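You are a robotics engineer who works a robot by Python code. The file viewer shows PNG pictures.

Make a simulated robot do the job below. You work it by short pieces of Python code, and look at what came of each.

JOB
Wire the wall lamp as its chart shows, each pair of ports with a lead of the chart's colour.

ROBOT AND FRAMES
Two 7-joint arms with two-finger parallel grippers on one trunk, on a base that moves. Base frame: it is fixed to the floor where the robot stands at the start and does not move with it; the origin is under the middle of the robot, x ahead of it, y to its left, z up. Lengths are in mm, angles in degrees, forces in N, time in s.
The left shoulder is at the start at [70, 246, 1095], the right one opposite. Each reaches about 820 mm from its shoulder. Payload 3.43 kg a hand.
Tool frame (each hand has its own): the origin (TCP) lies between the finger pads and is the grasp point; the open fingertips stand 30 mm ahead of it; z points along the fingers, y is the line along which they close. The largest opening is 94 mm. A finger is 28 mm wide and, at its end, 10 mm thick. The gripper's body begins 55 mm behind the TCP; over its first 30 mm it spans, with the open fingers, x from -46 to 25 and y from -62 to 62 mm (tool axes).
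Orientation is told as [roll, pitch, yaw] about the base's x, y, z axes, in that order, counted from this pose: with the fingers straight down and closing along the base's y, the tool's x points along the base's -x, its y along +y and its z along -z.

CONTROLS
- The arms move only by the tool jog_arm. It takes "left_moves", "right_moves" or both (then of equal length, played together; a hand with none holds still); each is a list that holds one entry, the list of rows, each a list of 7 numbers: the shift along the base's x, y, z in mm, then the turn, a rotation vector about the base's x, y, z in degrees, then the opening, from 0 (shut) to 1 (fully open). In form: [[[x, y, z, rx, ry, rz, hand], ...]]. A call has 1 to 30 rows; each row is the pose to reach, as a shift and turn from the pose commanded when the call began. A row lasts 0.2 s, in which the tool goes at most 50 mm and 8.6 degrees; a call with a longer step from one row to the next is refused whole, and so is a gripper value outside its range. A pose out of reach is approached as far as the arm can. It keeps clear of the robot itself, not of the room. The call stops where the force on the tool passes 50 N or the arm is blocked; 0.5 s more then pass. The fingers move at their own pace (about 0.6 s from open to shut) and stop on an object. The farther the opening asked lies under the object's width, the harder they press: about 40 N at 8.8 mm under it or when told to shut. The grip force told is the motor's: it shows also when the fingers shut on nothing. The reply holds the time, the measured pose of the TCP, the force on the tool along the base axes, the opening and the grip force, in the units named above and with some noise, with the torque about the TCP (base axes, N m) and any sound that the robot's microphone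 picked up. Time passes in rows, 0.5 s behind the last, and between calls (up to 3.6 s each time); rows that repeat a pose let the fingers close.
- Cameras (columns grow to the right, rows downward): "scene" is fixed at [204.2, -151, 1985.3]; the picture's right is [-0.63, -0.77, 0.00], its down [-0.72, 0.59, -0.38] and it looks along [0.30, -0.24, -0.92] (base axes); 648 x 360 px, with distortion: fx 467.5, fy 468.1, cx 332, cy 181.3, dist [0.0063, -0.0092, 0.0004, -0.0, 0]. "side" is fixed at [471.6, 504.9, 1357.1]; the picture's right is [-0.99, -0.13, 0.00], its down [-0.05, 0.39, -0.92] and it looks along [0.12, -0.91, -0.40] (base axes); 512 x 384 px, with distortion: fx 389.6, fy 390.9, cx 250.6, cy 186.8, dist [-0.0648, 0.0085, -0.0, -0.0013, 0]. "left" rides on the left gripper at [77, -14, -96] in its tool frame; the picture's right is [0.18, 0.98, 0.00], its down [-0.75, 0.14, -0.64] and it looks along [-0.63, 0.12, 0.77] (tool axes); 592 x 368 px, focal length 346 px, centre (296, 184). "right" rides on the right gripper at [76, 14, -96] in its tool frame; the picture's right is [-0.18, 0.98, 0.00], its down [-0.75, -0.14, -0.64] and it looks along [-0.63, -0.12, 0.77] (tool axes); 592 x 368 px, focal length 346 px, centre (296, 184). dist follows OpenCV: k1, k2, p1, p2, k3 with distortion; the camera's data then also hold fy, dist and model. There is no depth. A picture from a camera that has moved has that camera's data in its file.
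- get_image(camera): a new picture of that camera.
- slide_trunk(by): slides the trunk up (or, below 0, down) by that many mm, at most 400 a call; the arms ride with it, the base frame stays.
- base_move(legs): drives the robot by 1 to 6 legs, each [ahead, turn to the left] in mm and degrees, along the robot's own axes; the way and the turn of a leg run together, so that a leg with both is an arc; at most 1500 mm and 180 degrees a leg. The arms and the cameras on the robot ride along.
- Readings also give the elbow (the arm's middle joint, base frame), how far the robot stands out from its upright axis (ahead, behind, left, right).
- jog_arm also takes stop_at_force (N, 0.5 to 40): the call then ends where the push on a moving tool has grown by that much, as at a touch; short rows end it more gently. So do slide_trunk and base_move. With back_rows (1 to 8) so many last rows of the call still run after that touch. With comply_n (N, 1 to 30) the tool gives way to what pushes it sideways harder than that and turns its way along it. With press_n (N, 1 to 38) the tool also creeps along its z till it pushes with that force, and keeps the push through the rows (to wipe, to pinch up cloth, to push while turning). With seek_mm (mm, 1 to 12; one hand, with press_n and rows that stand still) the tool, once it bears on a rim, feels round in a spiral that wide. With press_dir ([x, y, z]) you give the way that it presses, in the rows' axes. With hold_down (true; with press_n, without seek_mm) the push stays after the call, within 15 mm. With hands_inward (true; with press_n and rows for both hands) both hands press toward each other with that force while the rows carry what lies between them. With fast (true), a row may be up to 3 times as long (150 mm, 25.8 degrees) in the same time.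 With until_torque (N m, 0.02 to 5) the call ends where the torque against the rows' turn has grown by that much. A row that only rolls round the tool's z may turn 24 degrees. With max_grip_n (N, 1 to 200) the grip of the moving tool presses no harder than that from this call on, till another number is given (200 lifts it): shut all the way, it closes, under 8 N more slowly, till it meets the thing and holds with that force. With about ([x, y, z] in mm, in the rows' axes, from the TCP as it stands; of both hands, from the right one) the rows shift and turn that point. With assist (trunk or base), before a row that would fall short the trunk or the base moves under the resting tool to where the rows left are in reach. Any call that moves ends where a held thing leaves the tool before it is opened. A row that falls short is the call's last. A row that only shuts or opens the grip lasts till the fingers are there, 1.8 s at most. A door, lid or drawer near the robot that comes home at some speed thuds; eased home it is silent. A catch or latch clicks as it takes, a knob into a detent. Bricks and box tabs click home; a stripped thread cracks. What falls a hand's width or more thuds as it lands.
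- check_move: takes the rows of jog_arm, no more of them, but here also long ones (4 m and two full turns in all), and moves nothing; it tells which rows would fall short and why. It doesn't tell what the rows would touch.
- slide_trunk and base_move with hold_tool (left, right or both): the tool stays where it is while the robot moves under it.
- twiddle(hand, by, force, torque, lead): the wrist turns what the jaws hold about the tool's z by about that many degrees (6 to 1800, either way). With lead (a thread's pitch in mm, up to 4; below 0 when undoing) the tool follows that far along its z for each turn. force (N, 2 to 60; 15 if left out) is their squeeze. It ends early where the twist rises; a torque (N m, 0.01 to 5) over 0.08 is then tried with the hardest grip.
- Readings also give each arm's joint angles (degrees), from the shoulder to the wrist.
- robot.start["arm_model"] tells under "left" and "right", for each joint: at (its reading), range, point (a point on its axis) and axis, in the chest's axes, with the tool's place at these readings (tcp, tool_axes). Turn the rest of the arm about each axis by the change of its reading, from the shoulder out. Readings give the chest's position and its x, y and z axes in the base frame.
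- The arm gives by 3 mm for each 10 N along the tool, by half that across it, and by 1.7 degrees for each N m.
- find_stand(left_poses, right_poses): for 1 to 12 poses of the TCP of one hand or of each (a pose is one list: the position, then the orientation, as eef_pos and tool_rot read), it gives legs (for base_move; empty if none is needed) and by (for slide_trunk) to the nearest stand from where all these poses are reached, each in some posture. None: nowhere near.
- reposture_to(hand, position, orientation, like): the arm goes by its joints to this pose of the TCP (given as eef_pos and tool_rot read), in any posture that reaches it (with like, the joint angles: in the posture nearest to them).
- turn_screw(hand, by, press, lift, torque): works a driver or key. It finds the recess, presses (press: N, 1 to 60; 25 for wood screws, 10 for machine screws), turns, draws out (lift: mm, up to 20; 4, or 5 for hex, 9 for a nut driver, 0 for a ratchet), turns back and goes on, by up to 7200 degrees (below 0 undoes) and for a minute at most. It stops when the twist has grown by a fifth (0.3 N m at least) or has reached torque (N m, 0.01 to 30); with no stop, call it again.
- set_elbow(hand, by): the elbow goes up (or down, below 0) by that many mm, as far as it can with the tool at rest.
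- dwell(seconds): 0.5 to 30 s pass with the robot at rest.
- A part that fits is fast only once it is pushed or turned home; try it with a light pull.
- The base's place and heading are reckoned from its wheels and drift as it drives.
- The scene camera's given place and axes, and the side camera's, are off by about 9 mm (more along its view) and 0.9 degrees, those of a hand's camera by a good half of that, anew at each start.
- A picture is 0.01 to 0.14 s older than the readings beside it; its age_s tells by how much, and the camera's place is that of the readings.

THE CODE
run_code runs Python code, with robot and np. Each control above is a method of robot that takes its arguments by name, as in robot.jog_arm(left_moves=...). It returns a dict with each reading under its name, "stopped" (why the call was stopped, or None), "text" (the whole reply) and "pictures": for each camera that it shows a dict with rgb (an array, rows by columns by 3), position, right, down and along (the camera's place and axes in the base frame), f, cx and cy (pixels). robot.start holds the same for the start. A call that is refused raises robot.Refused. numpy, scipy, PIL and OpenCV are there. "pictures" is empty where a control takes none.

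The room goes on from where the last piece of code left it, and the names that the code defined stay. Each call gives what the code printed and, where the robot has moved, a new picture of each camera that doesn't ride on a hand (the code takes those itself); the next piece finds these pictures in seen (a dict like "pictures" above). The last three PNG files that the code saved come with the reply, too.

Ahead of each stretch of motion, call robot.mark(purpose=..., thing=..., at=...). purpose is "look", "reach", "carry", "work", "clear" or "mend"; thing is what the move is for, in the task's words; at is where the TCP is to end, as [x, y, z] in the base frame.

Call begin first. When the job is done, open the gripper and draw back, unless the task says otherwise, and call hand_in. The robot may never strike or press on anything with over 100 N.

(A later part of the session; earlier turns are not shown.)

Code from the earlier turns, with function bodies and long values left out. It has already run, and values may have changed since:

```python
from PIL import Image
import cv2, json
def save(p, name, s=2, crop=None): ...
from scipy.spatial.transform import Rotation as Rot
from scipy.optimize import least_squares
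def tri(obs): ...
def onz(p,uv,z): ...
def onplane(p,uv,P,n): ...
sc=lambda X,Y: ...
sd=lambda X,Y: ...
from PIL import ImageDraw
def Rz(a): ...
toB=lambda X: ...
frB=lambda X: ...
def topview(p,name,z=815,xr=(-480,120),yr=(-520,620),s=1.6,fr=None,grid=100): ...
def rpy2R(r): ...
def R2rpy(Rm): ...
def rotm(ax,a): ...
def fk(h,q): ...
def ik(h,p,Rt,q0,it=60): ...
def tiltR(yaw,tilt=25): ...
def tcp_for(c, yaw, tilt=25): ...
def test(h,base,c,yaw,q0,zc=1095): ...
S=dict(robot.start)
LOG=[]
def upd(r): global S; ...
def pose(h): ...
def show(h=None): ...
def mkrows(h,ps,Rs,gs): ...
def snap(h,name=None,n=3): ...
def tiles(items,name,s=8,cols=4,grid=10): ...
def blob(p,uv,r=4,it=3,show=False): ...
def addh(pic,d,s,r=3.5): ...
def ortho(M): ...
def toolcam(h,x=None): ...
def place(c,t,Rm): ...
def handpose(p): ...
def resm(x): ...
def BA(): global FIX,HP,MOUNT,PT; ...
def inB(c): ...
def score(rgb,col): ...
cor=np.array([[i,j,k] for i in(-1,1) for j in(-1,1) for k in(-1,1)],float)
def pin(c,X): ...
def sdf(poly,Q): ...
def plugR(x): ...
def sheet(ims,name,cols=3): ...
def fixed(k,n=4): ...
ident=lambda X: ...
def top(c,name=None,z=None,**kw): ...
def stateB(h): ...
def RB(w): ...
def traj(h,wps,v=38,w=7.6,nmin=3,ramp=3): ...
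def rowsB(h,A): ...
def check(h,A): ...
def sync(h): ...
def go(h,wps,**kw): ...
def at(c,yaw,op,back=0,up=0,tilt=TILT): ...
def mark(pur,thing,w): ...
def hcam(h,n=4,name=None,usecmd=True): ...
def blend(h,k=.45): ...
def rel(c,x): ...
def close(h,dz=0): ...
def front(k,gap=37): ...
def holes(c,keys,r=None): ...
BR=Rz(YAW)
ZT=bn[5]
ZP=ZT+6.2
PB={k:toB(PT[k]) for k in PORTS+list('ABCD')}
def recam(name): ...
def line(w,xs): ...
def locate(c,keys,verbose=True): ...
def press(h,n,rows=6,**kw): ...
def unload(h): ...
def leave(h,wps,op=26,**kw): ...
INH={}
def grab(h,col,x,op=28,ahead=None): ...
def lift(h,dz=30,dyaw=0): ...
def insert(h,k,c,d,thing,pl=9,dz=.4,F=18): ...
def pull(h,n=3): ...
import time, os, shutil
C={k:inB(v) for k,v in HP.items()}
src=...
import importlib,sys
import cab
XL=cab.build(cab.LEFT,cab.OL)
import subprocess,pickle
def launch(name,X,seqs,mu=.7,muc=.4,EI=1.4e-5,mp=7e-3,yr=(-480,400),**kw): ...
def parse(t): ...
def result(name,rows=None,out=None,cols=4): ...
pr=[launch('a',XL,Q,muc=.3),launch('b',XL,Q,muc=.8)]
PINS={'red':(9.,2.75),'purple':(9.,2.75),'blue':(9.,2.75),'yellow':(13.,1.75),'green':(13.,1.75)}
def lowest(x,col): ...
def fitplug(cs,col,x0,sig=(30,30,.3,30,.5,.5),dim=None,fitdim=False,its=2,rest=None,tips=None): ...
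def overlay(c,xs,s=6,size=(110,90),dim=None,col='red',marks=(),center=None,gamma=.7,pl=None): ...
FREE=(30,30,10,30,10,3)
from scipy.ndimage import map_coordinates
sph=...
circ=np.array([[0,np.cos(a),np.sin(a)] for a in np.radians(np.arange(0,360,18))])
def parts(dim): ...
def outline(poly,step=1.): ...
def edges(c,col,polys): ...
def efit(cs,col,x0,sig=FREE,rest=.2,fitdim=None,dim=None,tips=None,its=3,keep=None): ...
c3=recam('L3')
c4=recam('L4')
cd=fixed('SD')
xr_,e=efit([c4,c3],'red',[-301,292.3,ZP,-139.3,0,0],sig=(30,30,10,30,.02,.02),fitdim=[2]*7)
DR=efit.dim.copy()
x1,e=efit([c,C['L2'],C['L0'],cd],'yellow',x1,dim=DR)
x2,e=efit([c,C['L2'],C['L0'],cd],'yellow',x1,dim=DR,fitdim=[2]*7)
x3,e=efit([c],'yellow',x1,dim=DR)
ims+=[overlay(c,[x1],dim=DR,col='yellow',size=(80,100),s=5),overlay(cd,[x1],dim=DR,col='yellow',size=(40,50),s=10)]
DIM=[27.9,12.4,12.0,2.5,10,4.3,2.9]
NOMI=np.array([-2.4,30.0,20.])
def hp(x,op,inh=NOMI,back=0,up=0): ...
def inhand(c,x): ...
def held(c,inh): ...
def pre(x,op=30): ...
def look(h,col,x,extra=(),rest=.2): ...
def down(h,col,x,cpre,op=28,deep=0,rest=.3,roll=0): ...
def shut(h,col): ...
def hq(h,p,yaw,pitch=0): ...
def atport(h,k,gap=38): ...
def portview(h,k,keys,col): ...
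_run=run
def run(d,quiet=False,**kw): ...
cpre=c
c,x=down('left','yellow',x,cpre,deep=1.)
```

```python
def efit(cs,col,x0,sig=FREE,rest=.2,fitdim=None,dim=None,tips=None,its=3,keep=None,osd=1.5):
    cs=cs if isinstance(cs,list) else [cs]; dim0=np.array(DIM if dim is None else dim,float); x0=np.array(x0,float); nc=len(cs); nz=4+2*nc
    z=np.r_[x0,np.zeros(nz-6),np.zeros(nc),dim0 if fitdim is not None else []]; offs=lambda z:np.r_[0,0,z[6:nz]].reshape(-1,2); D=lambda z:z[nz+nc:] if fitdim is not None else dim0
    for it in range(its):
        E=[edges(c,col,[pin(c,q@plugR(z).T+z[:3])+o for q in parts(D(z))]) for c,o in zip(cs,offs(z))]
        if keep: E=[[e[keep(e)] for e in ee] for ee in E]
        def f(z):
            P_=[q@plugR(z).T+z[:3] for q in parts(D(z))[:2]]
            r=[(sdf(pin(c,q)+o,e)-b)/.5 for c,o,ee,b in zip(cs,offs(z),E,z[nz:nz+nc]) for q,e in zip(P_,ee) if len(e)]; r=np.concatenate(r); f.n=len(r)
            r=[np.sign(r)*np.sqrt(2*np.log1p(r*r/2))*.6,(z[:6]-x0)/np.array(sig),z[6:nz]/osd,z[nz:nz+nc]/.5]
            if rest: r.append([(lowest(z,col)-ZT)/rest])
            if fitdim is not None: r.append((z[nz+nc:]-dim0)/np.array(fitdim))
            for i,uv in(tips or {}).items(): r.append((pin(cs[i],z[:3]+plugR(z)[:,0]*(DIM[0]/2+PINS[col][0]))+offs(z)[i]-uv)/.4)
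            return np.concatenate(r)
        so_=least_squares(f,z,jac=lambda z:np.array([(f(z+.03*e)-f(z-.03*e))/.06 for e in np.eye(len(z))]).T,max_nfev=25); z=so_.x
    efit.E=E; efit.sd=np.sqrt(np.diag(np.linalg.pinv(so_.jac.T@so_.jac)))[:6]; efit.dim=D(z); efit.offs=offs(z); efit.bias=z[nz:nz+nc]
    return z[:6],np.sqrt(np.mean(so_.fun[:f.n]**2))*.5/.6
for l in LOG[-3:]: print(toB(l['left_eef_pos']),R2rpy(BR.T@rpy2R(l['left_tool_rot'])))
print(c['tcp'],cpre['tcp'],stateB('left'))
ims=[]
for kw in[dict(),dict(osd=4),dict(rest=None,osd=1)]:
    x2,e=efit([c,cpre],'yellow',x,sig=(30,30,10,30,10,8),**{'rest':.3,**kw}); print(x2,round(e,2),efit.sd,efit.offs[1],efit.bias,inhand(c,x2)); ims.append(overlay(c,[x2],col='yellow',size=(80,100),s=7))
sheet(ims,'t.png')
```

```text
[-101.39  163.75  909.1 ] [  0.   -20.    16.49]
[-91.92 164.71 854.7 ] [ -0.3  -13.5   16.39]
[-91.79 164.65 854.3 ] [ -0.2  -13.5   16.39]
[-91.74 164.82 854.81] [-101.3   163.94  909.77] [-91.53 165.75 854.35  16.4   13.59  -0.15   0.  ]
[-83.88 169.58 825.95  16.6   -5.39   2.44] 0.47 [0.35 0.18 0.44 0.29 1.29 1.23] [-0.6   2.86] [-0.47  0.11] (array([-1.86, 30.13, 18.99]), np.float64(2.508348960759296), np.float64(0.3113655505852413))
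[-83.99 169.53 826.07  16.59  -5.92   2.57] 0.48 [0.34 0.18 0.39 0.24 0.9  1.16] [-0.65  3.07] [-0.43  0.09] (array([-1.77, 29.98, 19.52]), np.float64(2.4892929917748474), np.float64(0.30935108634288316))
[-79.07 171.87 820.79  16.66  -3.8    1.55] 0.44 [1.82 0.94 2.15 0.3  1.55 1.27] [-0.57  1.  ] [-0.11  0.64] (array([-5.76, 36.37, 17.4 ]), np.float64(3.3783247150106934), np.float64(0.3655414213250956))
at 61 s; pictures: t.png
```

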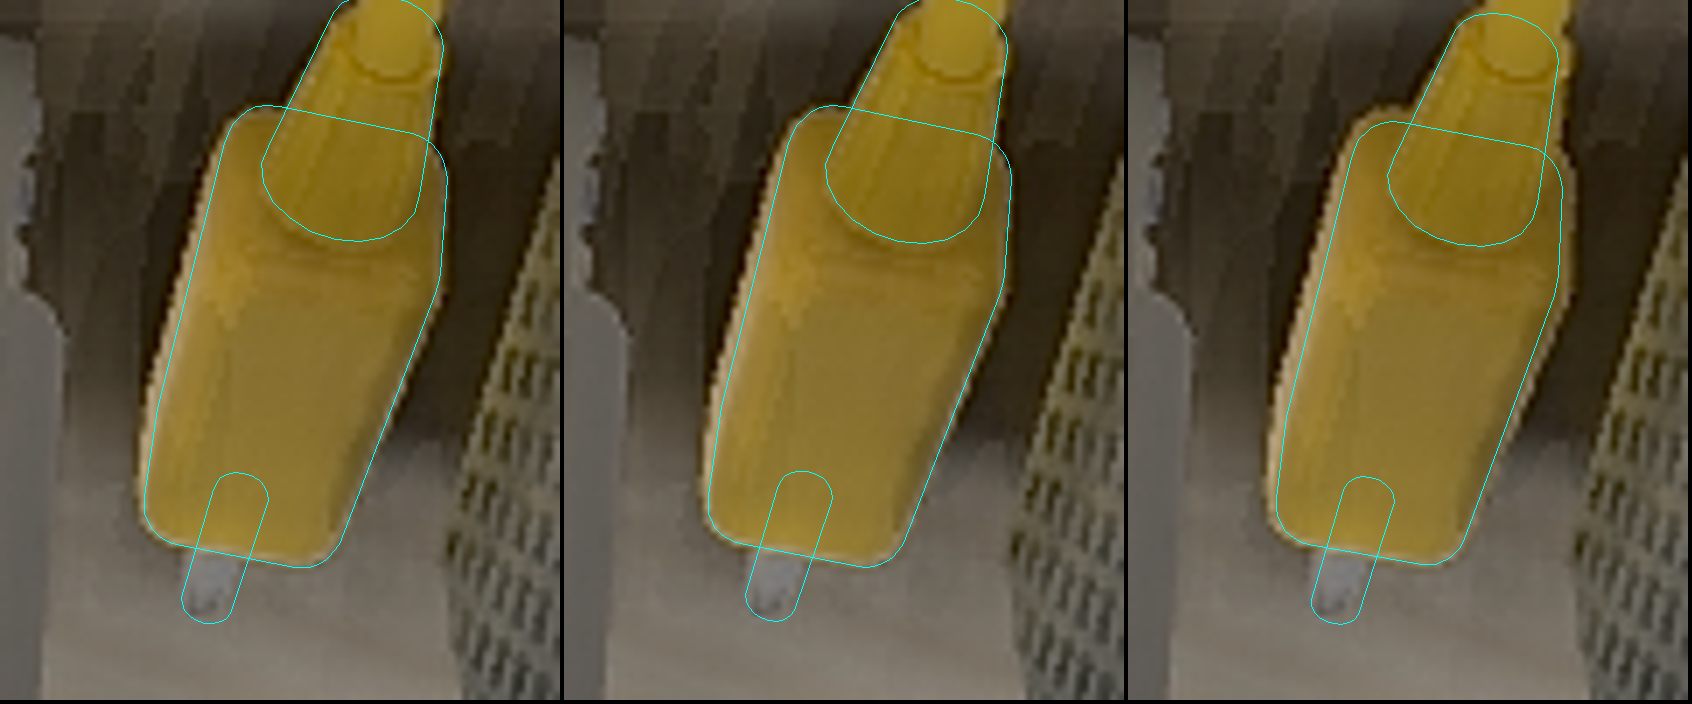

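```python
INH['left']=np.array([-1.8,30.0,19.6])
tgt=atport('left','starter')
A=traj('left',[lift('left',30),hq('left',[-95,255,900],12),hq('left',[-72,340,876],2),tgt],v=28,w=7)
mark('carry','yellow lead',tgt); run({'left':A}); blend('left')
c,d=portview('left','starter',['tstart'],'yellow')
```

```text
left err [-0.2 -0.9  1. ] [ 0.1 -0.4  0. ]
left B [-50.  342.4 892.5] rpyB [  0.1 -20.   -0. ] F(B) [-0.6 -1.1  0.9] open 11.4 grip 40.1 q [111, 52, 59, 99, -75, -71, 67]
t 63.4 stopped None
tcp by holes [-49.55 342.71 892.44] shift [0.33 0.1  0.39] res [0. 0.]
plug [-37.61 342.76 864.86   0.09   0.38   0.07] tip-hole [-10.64  -0.56   1.18]
at 64 s; pictures: scene, side, left.png, t.png
```

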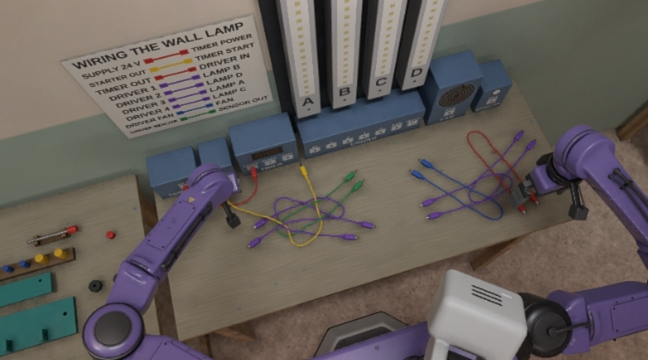

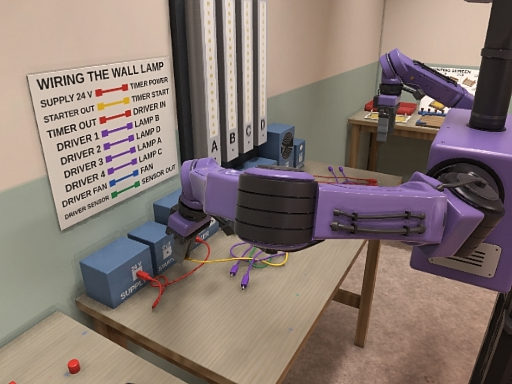

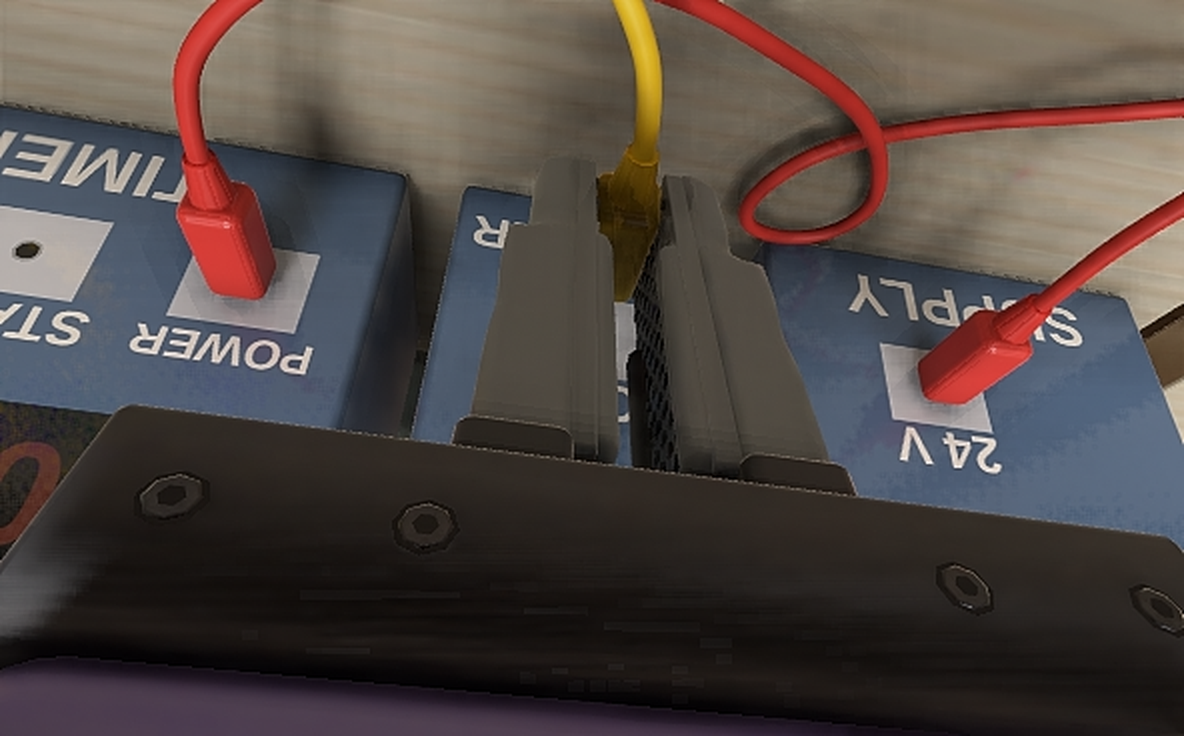

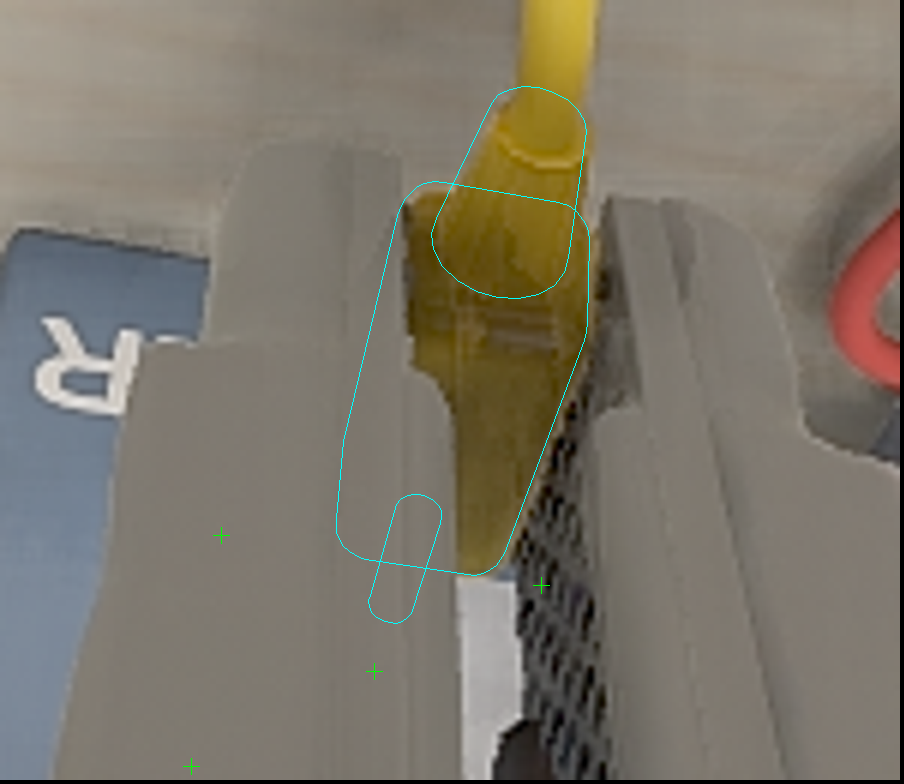

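```python
def endres(c,inh,col):
    x=held(c,inh); polys=[pin(c,q@plugR(x).T+x[:3]) for q in parts(DIM)]; E=edges(c,col,polys)[0]
    if not len(E): return np.array([np.nan,np.nan]),(0,0)
    d=sdf(polys[0],E); g=np.c_[sdf(polys[0],E+[.3,0])-d,sdf(polys[0],E+[0,.3])-d]/.3
    fr=g[:,1]>.8; re=g[:,1]<-.75
    return np.array([np.median(d[fr]) if fr.any() else np.nan,np.median(d[re]) if re.any() else np.nan]),(int(fr.sum()),int(re.sum())),E[fr],E[re]
def reseat(c,h,col,inh=None,apply=True):
    inh=np.array(INH[h] if inh is None else inh,float); r0,n,Ef,Er=endres(c,inh,col)
    cam=toolcam(h)['position']; ry=np.array([inh[0]-cam[0],inh[1]-cam[2]]); ry/=np.linalg.norm(ry); pv=np.array([-ry[1],ry[0]])
    def f(z):
        x=held(c,inh+[*(z[0]*pv),z[1]]); P_=pin(c,parts(DIM)[0]@plugR(x).T+x[:3])
        return np.r_[[np.median(sdf(P_,e))/.4 for e in(Ef,Er) if len(e)],z[0]/1.,z[1]/2.]
    z=least_squares(f,[0.01,0.01],diff_step=None,jac=lambda z:np.array([(f(z+.05*e)-f(z-.05*e))/.1 for e in np.eye(2)]).T).x
    new=inh+[*(z[0]*pv),z[1]]; print('end residuals',r0,n,'->',new)
    if apply: INH[h]=new
    return new
c5=recam('L5'); ih=inhand(c4,xr_); print(ih)
n5=reseat(c5,'left','red',ih[0],apply=False)
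x5=held({**c5,'tcp':np.array([-26.6,261.6,890.95]),'R':rpy2R([0,-20,0])},n5); print('red seated by model',x5,x5[:3]+plugR(x5)[:,0]*14)
ny=reseat(c,'left','yellow',apply=False)
for k in('tpower','supply'):
    xs_,e=efit([c],'red',[*(PB[k]-[14.5,0,0]),0,0,0],sig=(3,3,.3,5,5,8),rest=None); print(k,xs_-np.r_[PB[k],0,0,0],e,efit.bias)
```

```text
(array([-1.63, 29.93, 19.76]), np.float64(-0.7168268560543885), np.float64(0.1204493133910408))
end residuals [ 0.16 -0.32] (6, 5) -> [-1.72 29.88 19.9 ]
red seated by model [-14.77 261.6  863.46   0.     0.1    0.  ] [ -0.77 261.6  863.48]
end residuals [ 0.24 -1.89] (6, 5) -> [-2.18 29.79 21.62]
tpower [-15.45   0.51  -0.    -1.76   0.43   0.77] 0.1718399680862127 [0.26]
supply [-14.23  -0.14   0.02   2.03  -0.64   0.8 ] 0.17328996225186735 [0.32]
at 64 s; pictures: none, as the robot has not moved
```

```python
def insert(h,k,c,col,thing,F=18,dy=0,dz=-.4):
    pl=PINS[col][0]; w0=stateB(h); e=R2rpy(c['R']); true=np.r_[c['tcp'],e[2],-e[1],e[0],0]; off=w0-true; off[3:]*=.6; off[6]=0
    g=hq(h,PB[k]+[-14.6,dy,dz],0); seat=g[0]; w=g+off; x0=w0[0]; xc=w[0]-pl-2.5
    xs=list(np.linspace(x0,xc,4)[1:]) if xc>x0+1 else [x0+.2,x0+.4]
    xs+=list(np.arange(xs[-1]+2,w[0]+11.5,2.)); A=line(w,xs); A[0,1:6]=(A[0,1:6]*2+w0[1:6])/3
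    mark('work',thing,g); r=run({h:A},stop_at_force=F); print('expected seat',g[:3].round(1)); return r
def plugin(h,k,c,col,thing,keys,**kw):
    r=insert(h,k,c,col,thing,**kw); c2=hcam(h); locate(c2,keys)
    if 'snap' in r['text']:
        pull(h); c2=hcam(h); locate(c2,keys)
    save(c2,h+'.png',2); return c2
INH['left']=ny
c=plugin('left','starter',c,'yellow','yellow lead into STARTER OUT',['tstart'])
```

```text
left err [-8.2 -0.2 -0.4] [ 0.   0.8 -0.3]
left B [-25.5 343.4 889.5] rpyB [ -0.  -20.7  -0.3] F(B) [-17.1  -1.9   0.1] open 11.4 grip 39.8 q [109, 48, 59, 92, -73, -68, 63]
t 67.1 stopped None
['heard: snap']
expected seat [-27.6 343.4 890.3]
Traceback (most recent call last):
  File "code45", line 14, in <module>
    c=plugin('left','starter',c,'yellow','yellow lead into STARTER OUT',['tstart'])
  File "code45", line 9, in plugin
    r=insert(h,k,c,col,thing,**kw); c2=hcam(h); locate(c2,keys)
                                                ~~~~~~^^^^^^^^^
  File "code28", line 4, in locate
    uv=np.array([blob(c,pin(c,PB[k]),346*6/np.linalg.norm(PB[k]-c['position']),5) for k in keys]); X=np.array([PB[k] for k in keys])
                 ~~~~^^^^^^^^^^^^^^^^^^^^^^^^^^^^^^^^^^^^^^^^^^^^^^^^^^^^^^^^^^^^
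  File "code14", line 7, in blob
    m=(X-u)**2+(Y-v)**2<=r*r; hi=np.percentile(sub[m],75); lo=sub[m].min()
                                 ~~~~~~~~~~~~~^^^^^^^^^^^
IndexError: index -1 is out of bounds for axis 0 with size 0
at 67 s; pictures: scene, side
```

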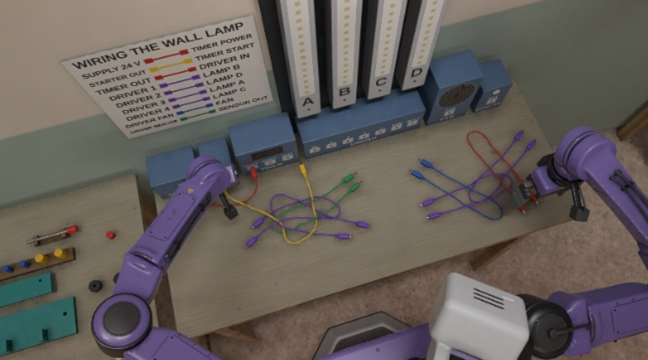

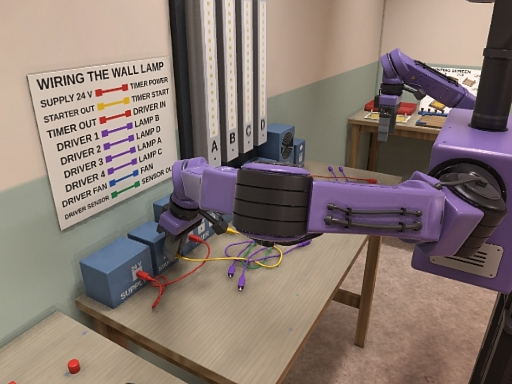

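```python
_locate=locate
def locate(c,keys,verbose=True):
    keys=[k for k in keys if (lambda u:15<u[0]<577 and 12<u[1]<350)(pin(c,PB[k]))]
    return _locate(c,keys,verbose) if keys else c['tcp']
pull('left',4); c=hcam('left'); save(c,'left.png',2)
cs=fixed('SC'); cd=fixed('SD'); top(cs,'top.png',xr=(-400,50),yr=(-150,480),s=2.4,grid=50)
```

```text
pull force [-2.5 -2.9 -0.4] X [-25.9 343.5 889.1]
at 68 s; pictures: scene, side, left.png, top.png
```

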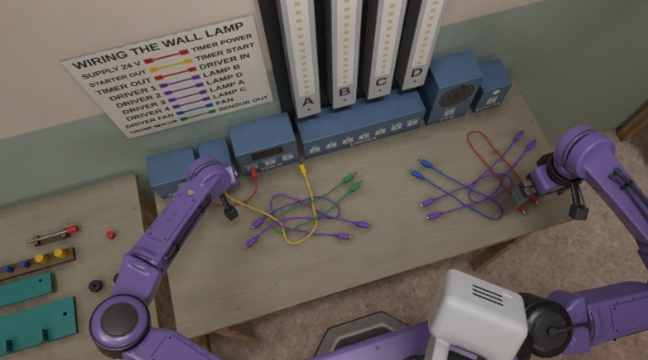

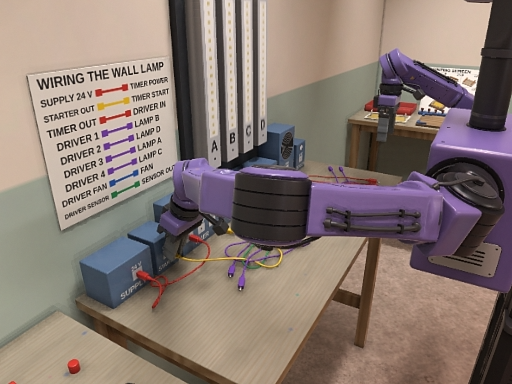

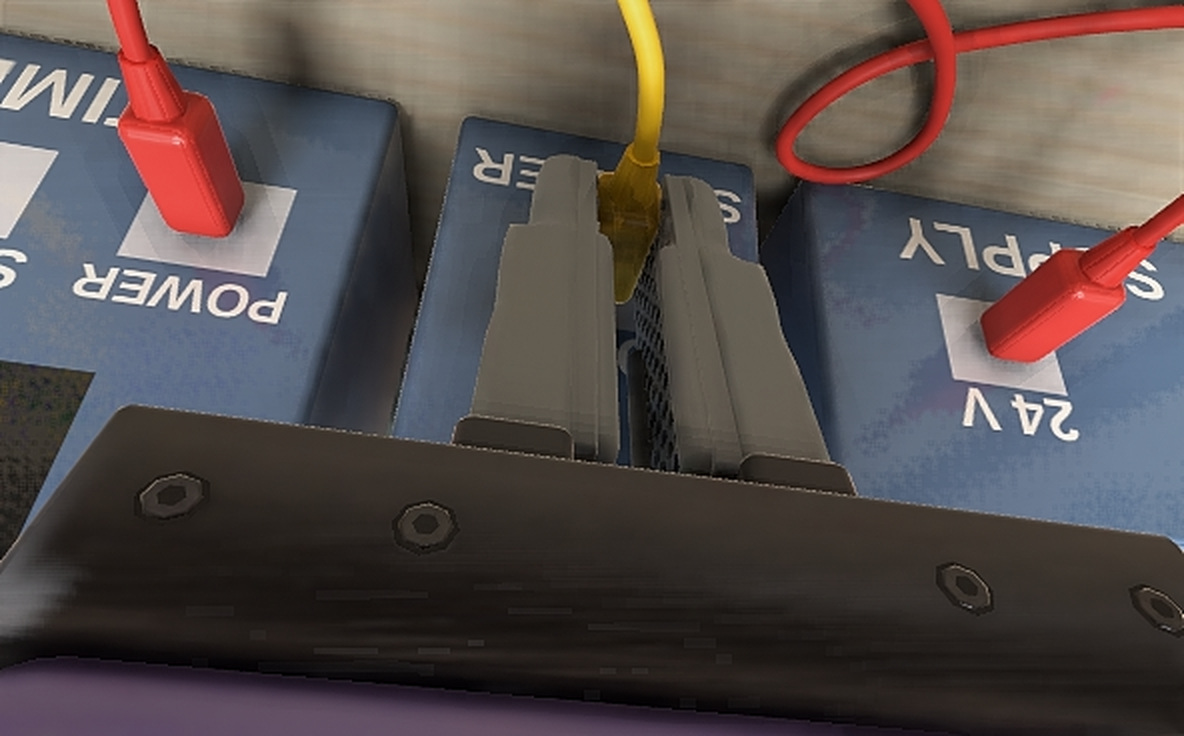

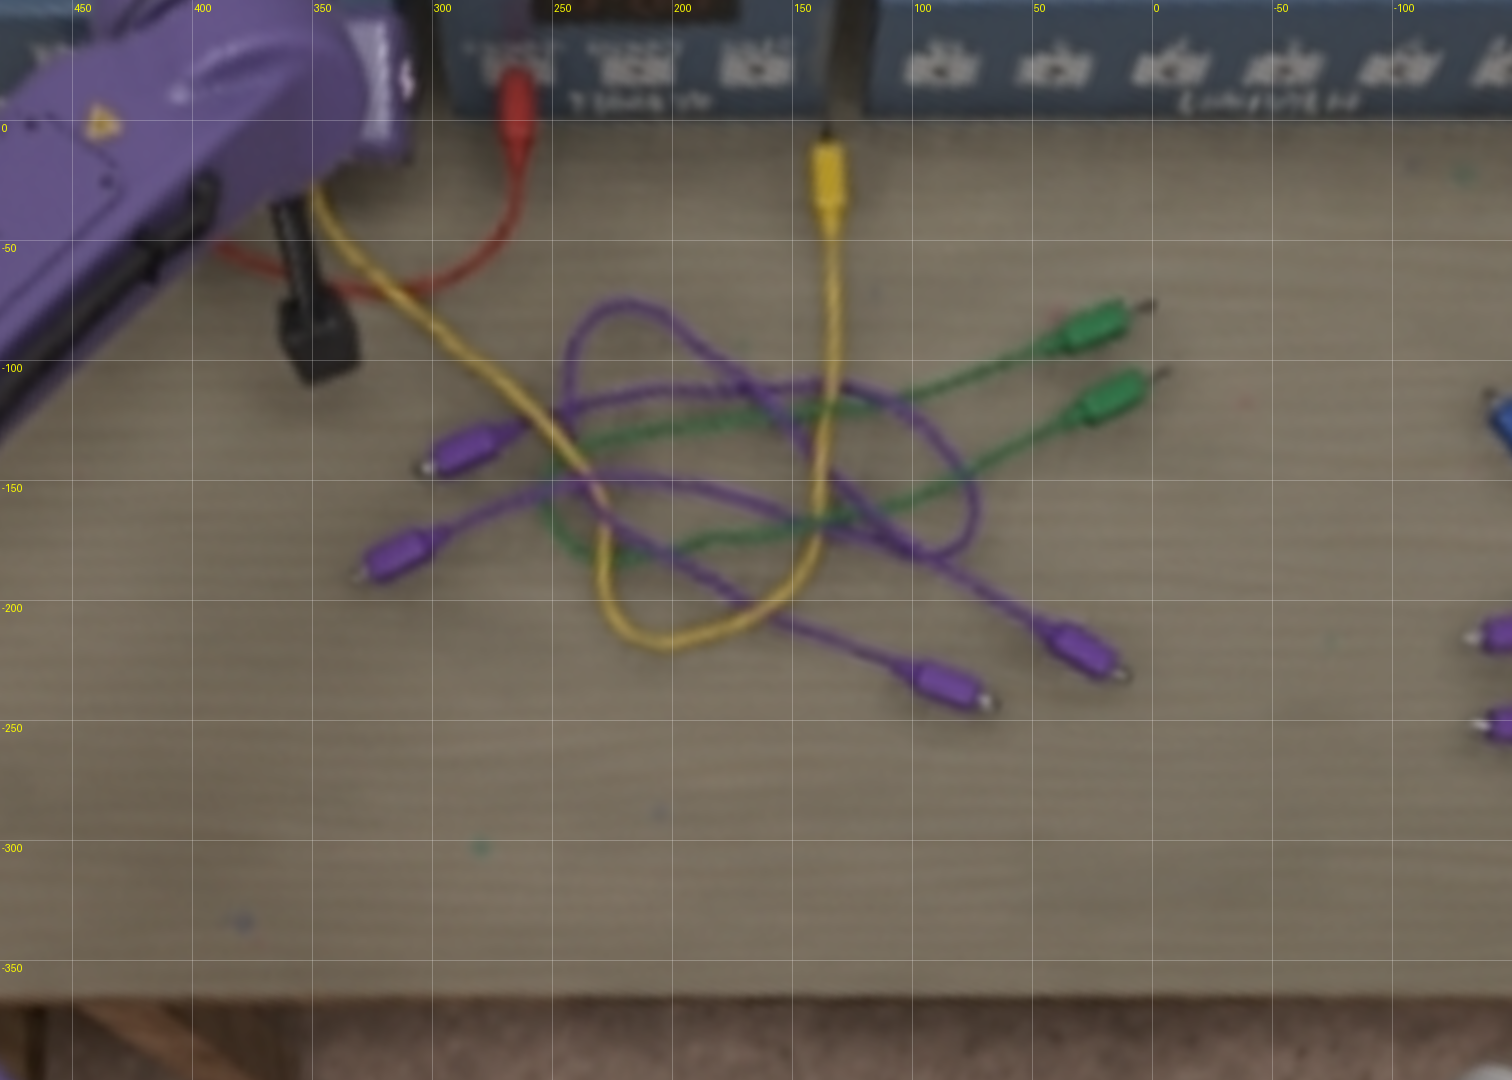

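```python
def pull(h,n=3):
    F=(np.array(S[h+'_contact_force'])@BR)[0]; w=stateB(h); dx=(F-n)/1.75
    r=run({h:line(w,w[0]+np.array([dx/2,dx,dx,dx,dx]))},quiet=True); print('pull force',(np.array(r[h+'_mean force'])@BR).round(1),'X',toB(r[h+'_eef_pos']).round(1)); return r
print(S['left_contact_force']); pull('left',3)
s2=src.replace("def __init__(s,X,B,mu=.5,muc=.4,EI=3e-5,mp=7e-3,l0=None):","def __init__(s,X,B,mu=.5,muc=.4,EI=3e-5,mp=7e-3,l0=None,My=0,rest=0):")
s2=s2.replace("s.seat={};","s.seat={}; s.My=np.where(jj>=3,per(My),0)[1:-1]; s.M=np.zeros((3,n-2)); s.t0=None; s.xi={}; s.key=np.zeros(0,int); s.X=np.zeros((3,0));")
s2=s2.replace("s.ii=np.r_[s.a,s.a+1,s.b,s.b+1]","""s.ii=np.r_[s.a,s.a+1,s.b,s.b+1]
        key=s.a*s.n+s.b; Xn=np.zeros((3,len(key))); _,i,j=np.intersect1d(key,s.key,return_indices=True); Xn[:,i]=s.X[:,j]; s.key,s.X=key,Xn""")
s2=s2.replace("        f=np.zeros_like(x);","""        if s.t0 is not None:
            w=cr(s.t0,t); tm=t[:,1:]+t[:,:-1]; tm/=np.sqrt(dot(tm,tm))+1e-9
            s.M+=.012*(w[:,1:]-w[:,:-1]); s.M-=tm*dot(tm,s.M); s.M*=np.minimum(1,s.My/(np.sqrt(dot(s.M,s.M))+1e-12))
            G[:,:-1]-=cr(s.M,t[:,:-1])/l[:-1]; G[:,1:]+=cr(s.M,t[:,1:])/l[1:]
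        s.t0=t
        f=np.zeros_like(x);""")
s2=s2.replace("F=n*(fn-.05*vn*(fn>0))-vt*np.minimum(.3,s.muc[s.a]*fn/sp)","""s.X+=vt*(dt*200); s.X-=n*dot(n,s.X); lim=s.muc[s.a]*fn; s.X*=np.minimum(1,lim/(np.sqrt(dot(s.X,s.X))+1e-12))
            Ft=s.X+.06*vt; F=n*(fn-.05*vn*(fn>0))-Ft*np.minimum(1,lim/(np.sqrt(dot(Ft,Ft))+1e-12))""")
s2=s2.replace("class Sim:","def cr(a,b): return np.array([a[1]*b[2]-a[2]*b[1],a[2]*b[0]-a[0]*b[2],a[0]*b[1]-a[1]*b[0]])\nclass Sim:")
open('cab.py','w').write(s2); importlib.reload(cab)
rs=open('runsim.py').read().replace("mp=J['mp'])","mp=J['mp'],My=J.get('My',0))"); open('runsim.py','w').write(rs)
rng=np.random.default_rng(0)
def sample(B): return dict(mu=rng.uniform(.2,.8,B),muc=rng.uniform(.3,1.2,B),EI=10**rng.uniform(-5.2,-4.2,B),mp=rng.uniform(3e-3,9e-3,B),My=10**rng.uniform(-4,-2.8,B))
PAR=[sample(24),sample(24)]; mv=[('y1','starter',[(-95,255,81)])]
pr=[launch(n,XL,[mv]*24,**P_) for n,P_ in zip('ab',PAR)]
[p.wait() for p in pr]; print(open('a.err').read())
OBSV={'y2':(-25,135),'g1':(-85,24),'g2':(-114,17),'P1a':(-138,288),'P1b':(-181,317),'P2a':(-221,29),'P2b':(-236,85)}
def rank(names,PAR):
    out=[]
    for n,P_ in zip(names,PAR):
        ims,log,st,_=pickle.load(open(n+'.out','rb')); B=len(ims); s_=cab.Sim(XL,B); s_.x=st[0]
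        for b in range(B):
            e=np.sqrt(np.mean([np.sum((s_.pose(b,cab.PLG[k])[:2]-v)**2) for k,v in OBSV.items()])); out.append((e,{k:float('%.2g'%v[b]) for k,v in P_.items()},ims[b][0]))
    out.sort(key=lambda a:a[0] if a[0]==a[0] else 999); return out
RK=rank('ab',PAR)
for o in RK[:10]+RK[-3:]: print(round(o[0],1),o[1])
sheet([o[2] for o in RK[:8]],'sa.png',4)
```

```text
[-1.8, -2.5, 0.2]
pull force [ 3.4 -3.  -0.3] X [-26.2 343.1 890. ]
Traceback (most recent call last):
  File "code47", line 19, in <module>
    open('cab.py','w').write(s2); importlib.reload(cab)
                                  ~~~~~~~~~~~~~~~~^^^^^
ImportError: module cab not in sys.modules
at 69 s; pictures: scene, side
```

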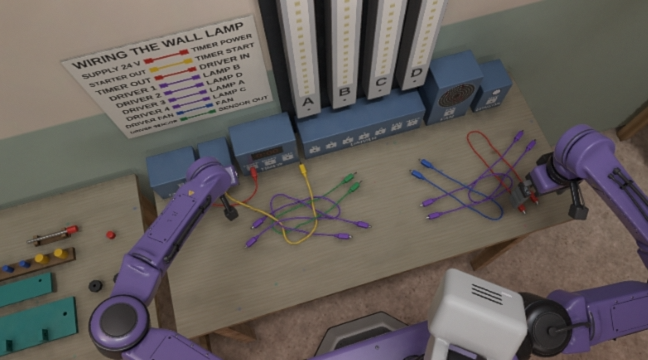

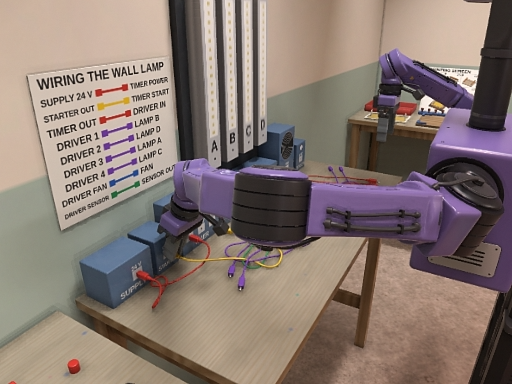

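```python
import types
def loadcab():
    m=types.ModuleType('cab'); exec(open('cab.py').read(),m.__dict__); return m
cab=loadcab()
rs=open('runsim.py').read().replace("mp=J['mp'])","mp=J['mp'],My=J.get('My',0))"); open('runsim.py','w').write(rs)
rng=np.random.default_rng(0)
def sample(B): return dict(mu=rng.uniform(.2,.8,B),muc=rng.uniform(.3,1.2,B),EI=10**rng.uniform(-5.2,-4.2,B),mp=rng.uniform(3e-3,9e-3,B),My=10**rng.uniform(-4,-2.8,B))
PAR=[sample(24),sample(24)]; mv=[('y1','starter',[(-95,255,81)])]
pr=[launch(n,XL,[mv]*24,**P_) for n,P_ in zip('ab',PAR)]
[p.wait() for p in pr]; print(open('a.err').read())
OBSV={'y2':(-25,135),'g1':(-85,24),'g2':(-114,17),'P1a':(-138,288),'P1b':(-181,317),'P2a':(-221,29),'P2b':(-236,85)}
def rank(names,PAR):
    out=[]
    for n,P_ in zip(names,PAR):
        ims,log,st,_=pickle.load(open(n+'.out','rb')); B=len(ims); s_=cab.Sim(XL,B); s_.x=st[0]
        for b in range(B):
            e=np.sqrt(np.mean([np.sum((s_.pose(b,cab.PLG[k])[:2]-v)**2) for k,v in OBSV.items()])); out.append((e,{k:float('%.2g'%v[b]) for k,v in P_.items()},ims[b][0]))
    out.sort(key=lambda a:a[0] if a[0]==a[0] else 999); return out
RK=rank('ab',PAR)
for o in RK[:10]+RK[-3:]: print(round(o[0],1),o[1])
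sheet([o[2] for o in RK[:8]],'sa.png',4)
```

```text
13.7 {'mu': 0.22, 'muc': 1.1, 'EI': 1e-05, 'mp': 0.0074, 'My': 0.00076}
13.8 {'mu': 0.42, 'muc': 1.2, 'EI': 5.1e-05, 'mp': 0.0053, 'My': 0.00049}
14.4 {'mu': 0.37, 'muc': 0.89, 'EI': 5.7e-05, 'mp': 0.0041, 'My': 0.00058}
16.3 {'mu': 0.2, 'muc': 0.58, 'EI': 7.1e-06, 'mp': 0.0077, 'My': 0.0013}
21.9 {'mu': 0.36, 'muc': 0.67, 'EI': 1.3e-05, 'mp': 0.003, 'My': 0.0013}
24.4 {'mu': 0.29, 'muc': 1.1, 'EI': 2.1e-05, 'mp': 0.0054, 'My': 0.0015}
24.8 {'mu': 0.21, 'muc': 1.2, 'EI': 1.1e-05, 'mp': 0.0056, 'My': 0.00097}
27.4 {'mu': 0.54, 'muc': 1.0, 'EI': 6.2e-05, 'mp': 0.0064, 'My': 0.00083}
28.6 {'mu': 0.41, 'muc': 0.67, 'EI': 4.8e-05, 'mp': 0.0061, 'My': 0.0011}
28.8 {'mu': 0.37, 'muc': 1.1, 'EI': 8.7e-06, 'mp': 0.0088, 'My': 0.00071}
51.9 {'mu': 0.53, 'muc': 0.42, 'EI': 1.8e-05, 'mp': 0.0075, 'My': 0.00021}
52.2 {'mu': 0.54, 'muc': 0.41, 'EI': 1.1e-05, 'mp': 0.0066, 'My': 0.00024}
52.3 {'mu': 0.75, 'muc': 0.89, 'EI': 7.2e-06, 'mp': 0.009, 'My': 0.00019}
at 69 s; pictures: sa.png
```

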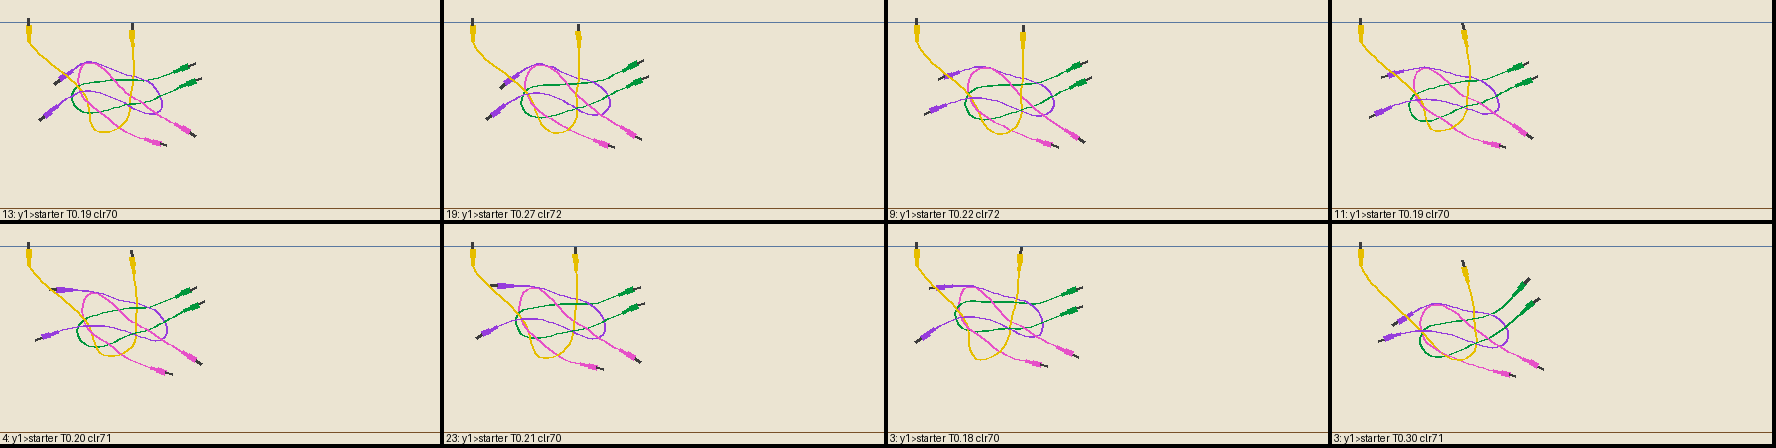

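```python
PA=dict(mu=.3,muc=1.0,EI=2.5e-5,mp=6e-3,My=6.5e-4); PBb=dict(mu=.4,muc=1.1,EI=5e-5,mp=5e-3,My=5e-4)
Y=[('y1','starter',[(-95,255,81)]),('y2','tstart',[(-70,190,80)])]
far=[(-130,-150,110),(-170,-400,170),(-130,-470,150)]
up=[(-130,60,200),(-140,0,420),(-150,-120,520),(-130,-330,260)]
Q=[Y+[('g2','sensor',far)]+parse('g1>dsens P1b>d1 P1a>B P2a>d3 P2b>A'),
   Y+[('g1','sensor',far)]+parse('g2>dsens P1b>d1 P1a>B P2a>d3 P2b>A'),
   Y+[('g2','sensor',up)]+parse('g1>dsens P1b>d1 P1a>B P2a>d3 P2b>A'),
   Y+parse('P1b>d1')+[('g2','sensor',far)]+parse('g1>dsens P1a>B P2a>d3 P2b>A'),
   Y+parse('P2a>d3')+[('g2','sensor',far)]+parse('g1>dsens P1b>d1 P1a>B P2b>A')]
pr=[launch('a',XL,Q,**PA),launch('b',XL,Q,**PBb)]
t0=time.time(); [p.wait() for p in pr]; print(time.time()-t0)
def result(name,rows=None,out=None,cols=4,steps=slice(None)):
    ims,log,st,done=pickle.load(open(name+'.out','rb')); print(name,'done' if done else len(st))
    for b,l in enumerate(log): print(b,' '.join('%s>%s[T%.1f c%d z%d]'%(a[0],a[1],i[2],i[1],i[0][2]) for a,i in l))
    if out:
        L=[]
        for b in (rows if rows is not None else range(len(ims))): I=ims[b][steps]; L+=I+[Image.new('RGB',(1,1))]*((-len(I))%cols)
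        sheet(L,out,cols)
    return ims,log,st
for n in 'ab':
    ims,_,_=result(n); sheet([ims[b][i] for b in range(5) for i in(2,3,4,7)],'s%s.png'%n,4)
```

```text
154.08739113807678
a done
0 y1>starter[T0.2 c71 z6] y2>tstart[T0.2 c77 z6] g2>sensor[T2.0 c64 z6] g1>dsens[T0.1 c98 z7] P1b>d1[T0.1 c49 z6] P1a>B[T0.3 c18 z7] P2a>d3[T0.1 c52 z6] P2b>A[T0.2 c35 z6]
1 y1>starter[T0.2 c71 z6] y2>tstart[T0.2 c77 z6] g1>sensor[T3.0 c39 z6] g2>dsens[T4.0 c5 z16] P1b>d1[T3.4 c12 z20] P1a>B[T3.8 c3 z7] P2a>d3[T2.8 c28 z7] P2b>A[T6.0 c31 z9]
2 y1>starter[T0.2 c71 z6] y2>tstart[T0.2 c77 z6] g2>sensor[T1.0 c64 z6] g1>dsens[T0.0 c184 z7] P1b>d1[T0.0 c51 z6] P1a>B[T0.4 c38 z7] P2a>d3[T0.2 c25 z7] P2b>A[T0.1 c110 z7]
3 y1>starter[T0.2 c71 z6] y2>tstart[T0.2 c77 z6] P1b>d1[T0.1 c66 z6] g2>sensor[T2.4 c67 z6] g1>dsens[T5.0 c9 z33] P1a>B[T0.3 c15 z6] P2a>d3[T0.1 c57 z6] P2b>A[T1.3 c15 z7]
4 y1>starter[T0.2 c71 z6] y2>tstart[T0.2 c77 z6] P2a>d3[T0.4 c61 z6] g2>sensor[T1.7 c43 z6] g1>dsens[T0.1 c184 z7] P1b>d1[T0.1 c54 z6] P1a>B[T0.2 c30 z6] P2b>A[T0.2 c26 z8]
b done
0 y1>starter[T0.2 c72 z6] y2>tstart[T0.2 c80 z6] g2>sensor[T2.2 c61 z6] g1>dsens[T0.1 c66 z7] P1b>d1[T0.1 c36 z7] P1a>B[T2.8 c18 z6] P2a>d3[T0.2 c24 z6] P2b>A[T3.0 c12 z30]
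1 y1>starter[T0.2 c72 z6] y2>tstart[T0.2 c80 z6] g1>sensor[T3.4 c41 z6] g2>dsens[T3.8 c8 z14] P1b>d1[T1.9 c9 z32] P1a>B[T1.6 c23 z6] P2a>d3[T3.6 c30 z8] P2b>A[T3.5 c21 z53]
2 y1>starter[T0.2 c72 z6] y2>tstart[T0.2 c80 z6] g2>sensor[T1.1 c61 z6] g1>dsens[T0.0 c176 z7] P1b>d1[T0.1 c58 z6] P1a>B[T5.7 c13 z6] P2a>d3[T0.2 c31 z6] P2b>A[T1.1 c6 z10]
3 y1>starter[T0.2 c72 z6] y2>tstart[T0.2 c80 z6] P1b>d1[T0.1 c68 z7] g2>sensor[T2.9 c59 z6] g1>dsens[T2.8 c6 z46] P1a>B[T0.2 c23 z6] P2a>d3[T2.0 c11 z12] P2b>A[T1.9 c72 z11]
4 y1>starter[T0.2 c72 z6] y2>tstart[T0.2 c80 z6] P2a>d3[T0.5 c66 z6] g2>sensor[T2.1 c36 z7] g1>dsens[T5.6 c3 z14] P1b>d1[T1.8 c38 z7] P1a>B[T1.8 c54 z6] P2b>A[T2.5 c26 z11]
at 69 s; pictures: sa.png, sb.png
```

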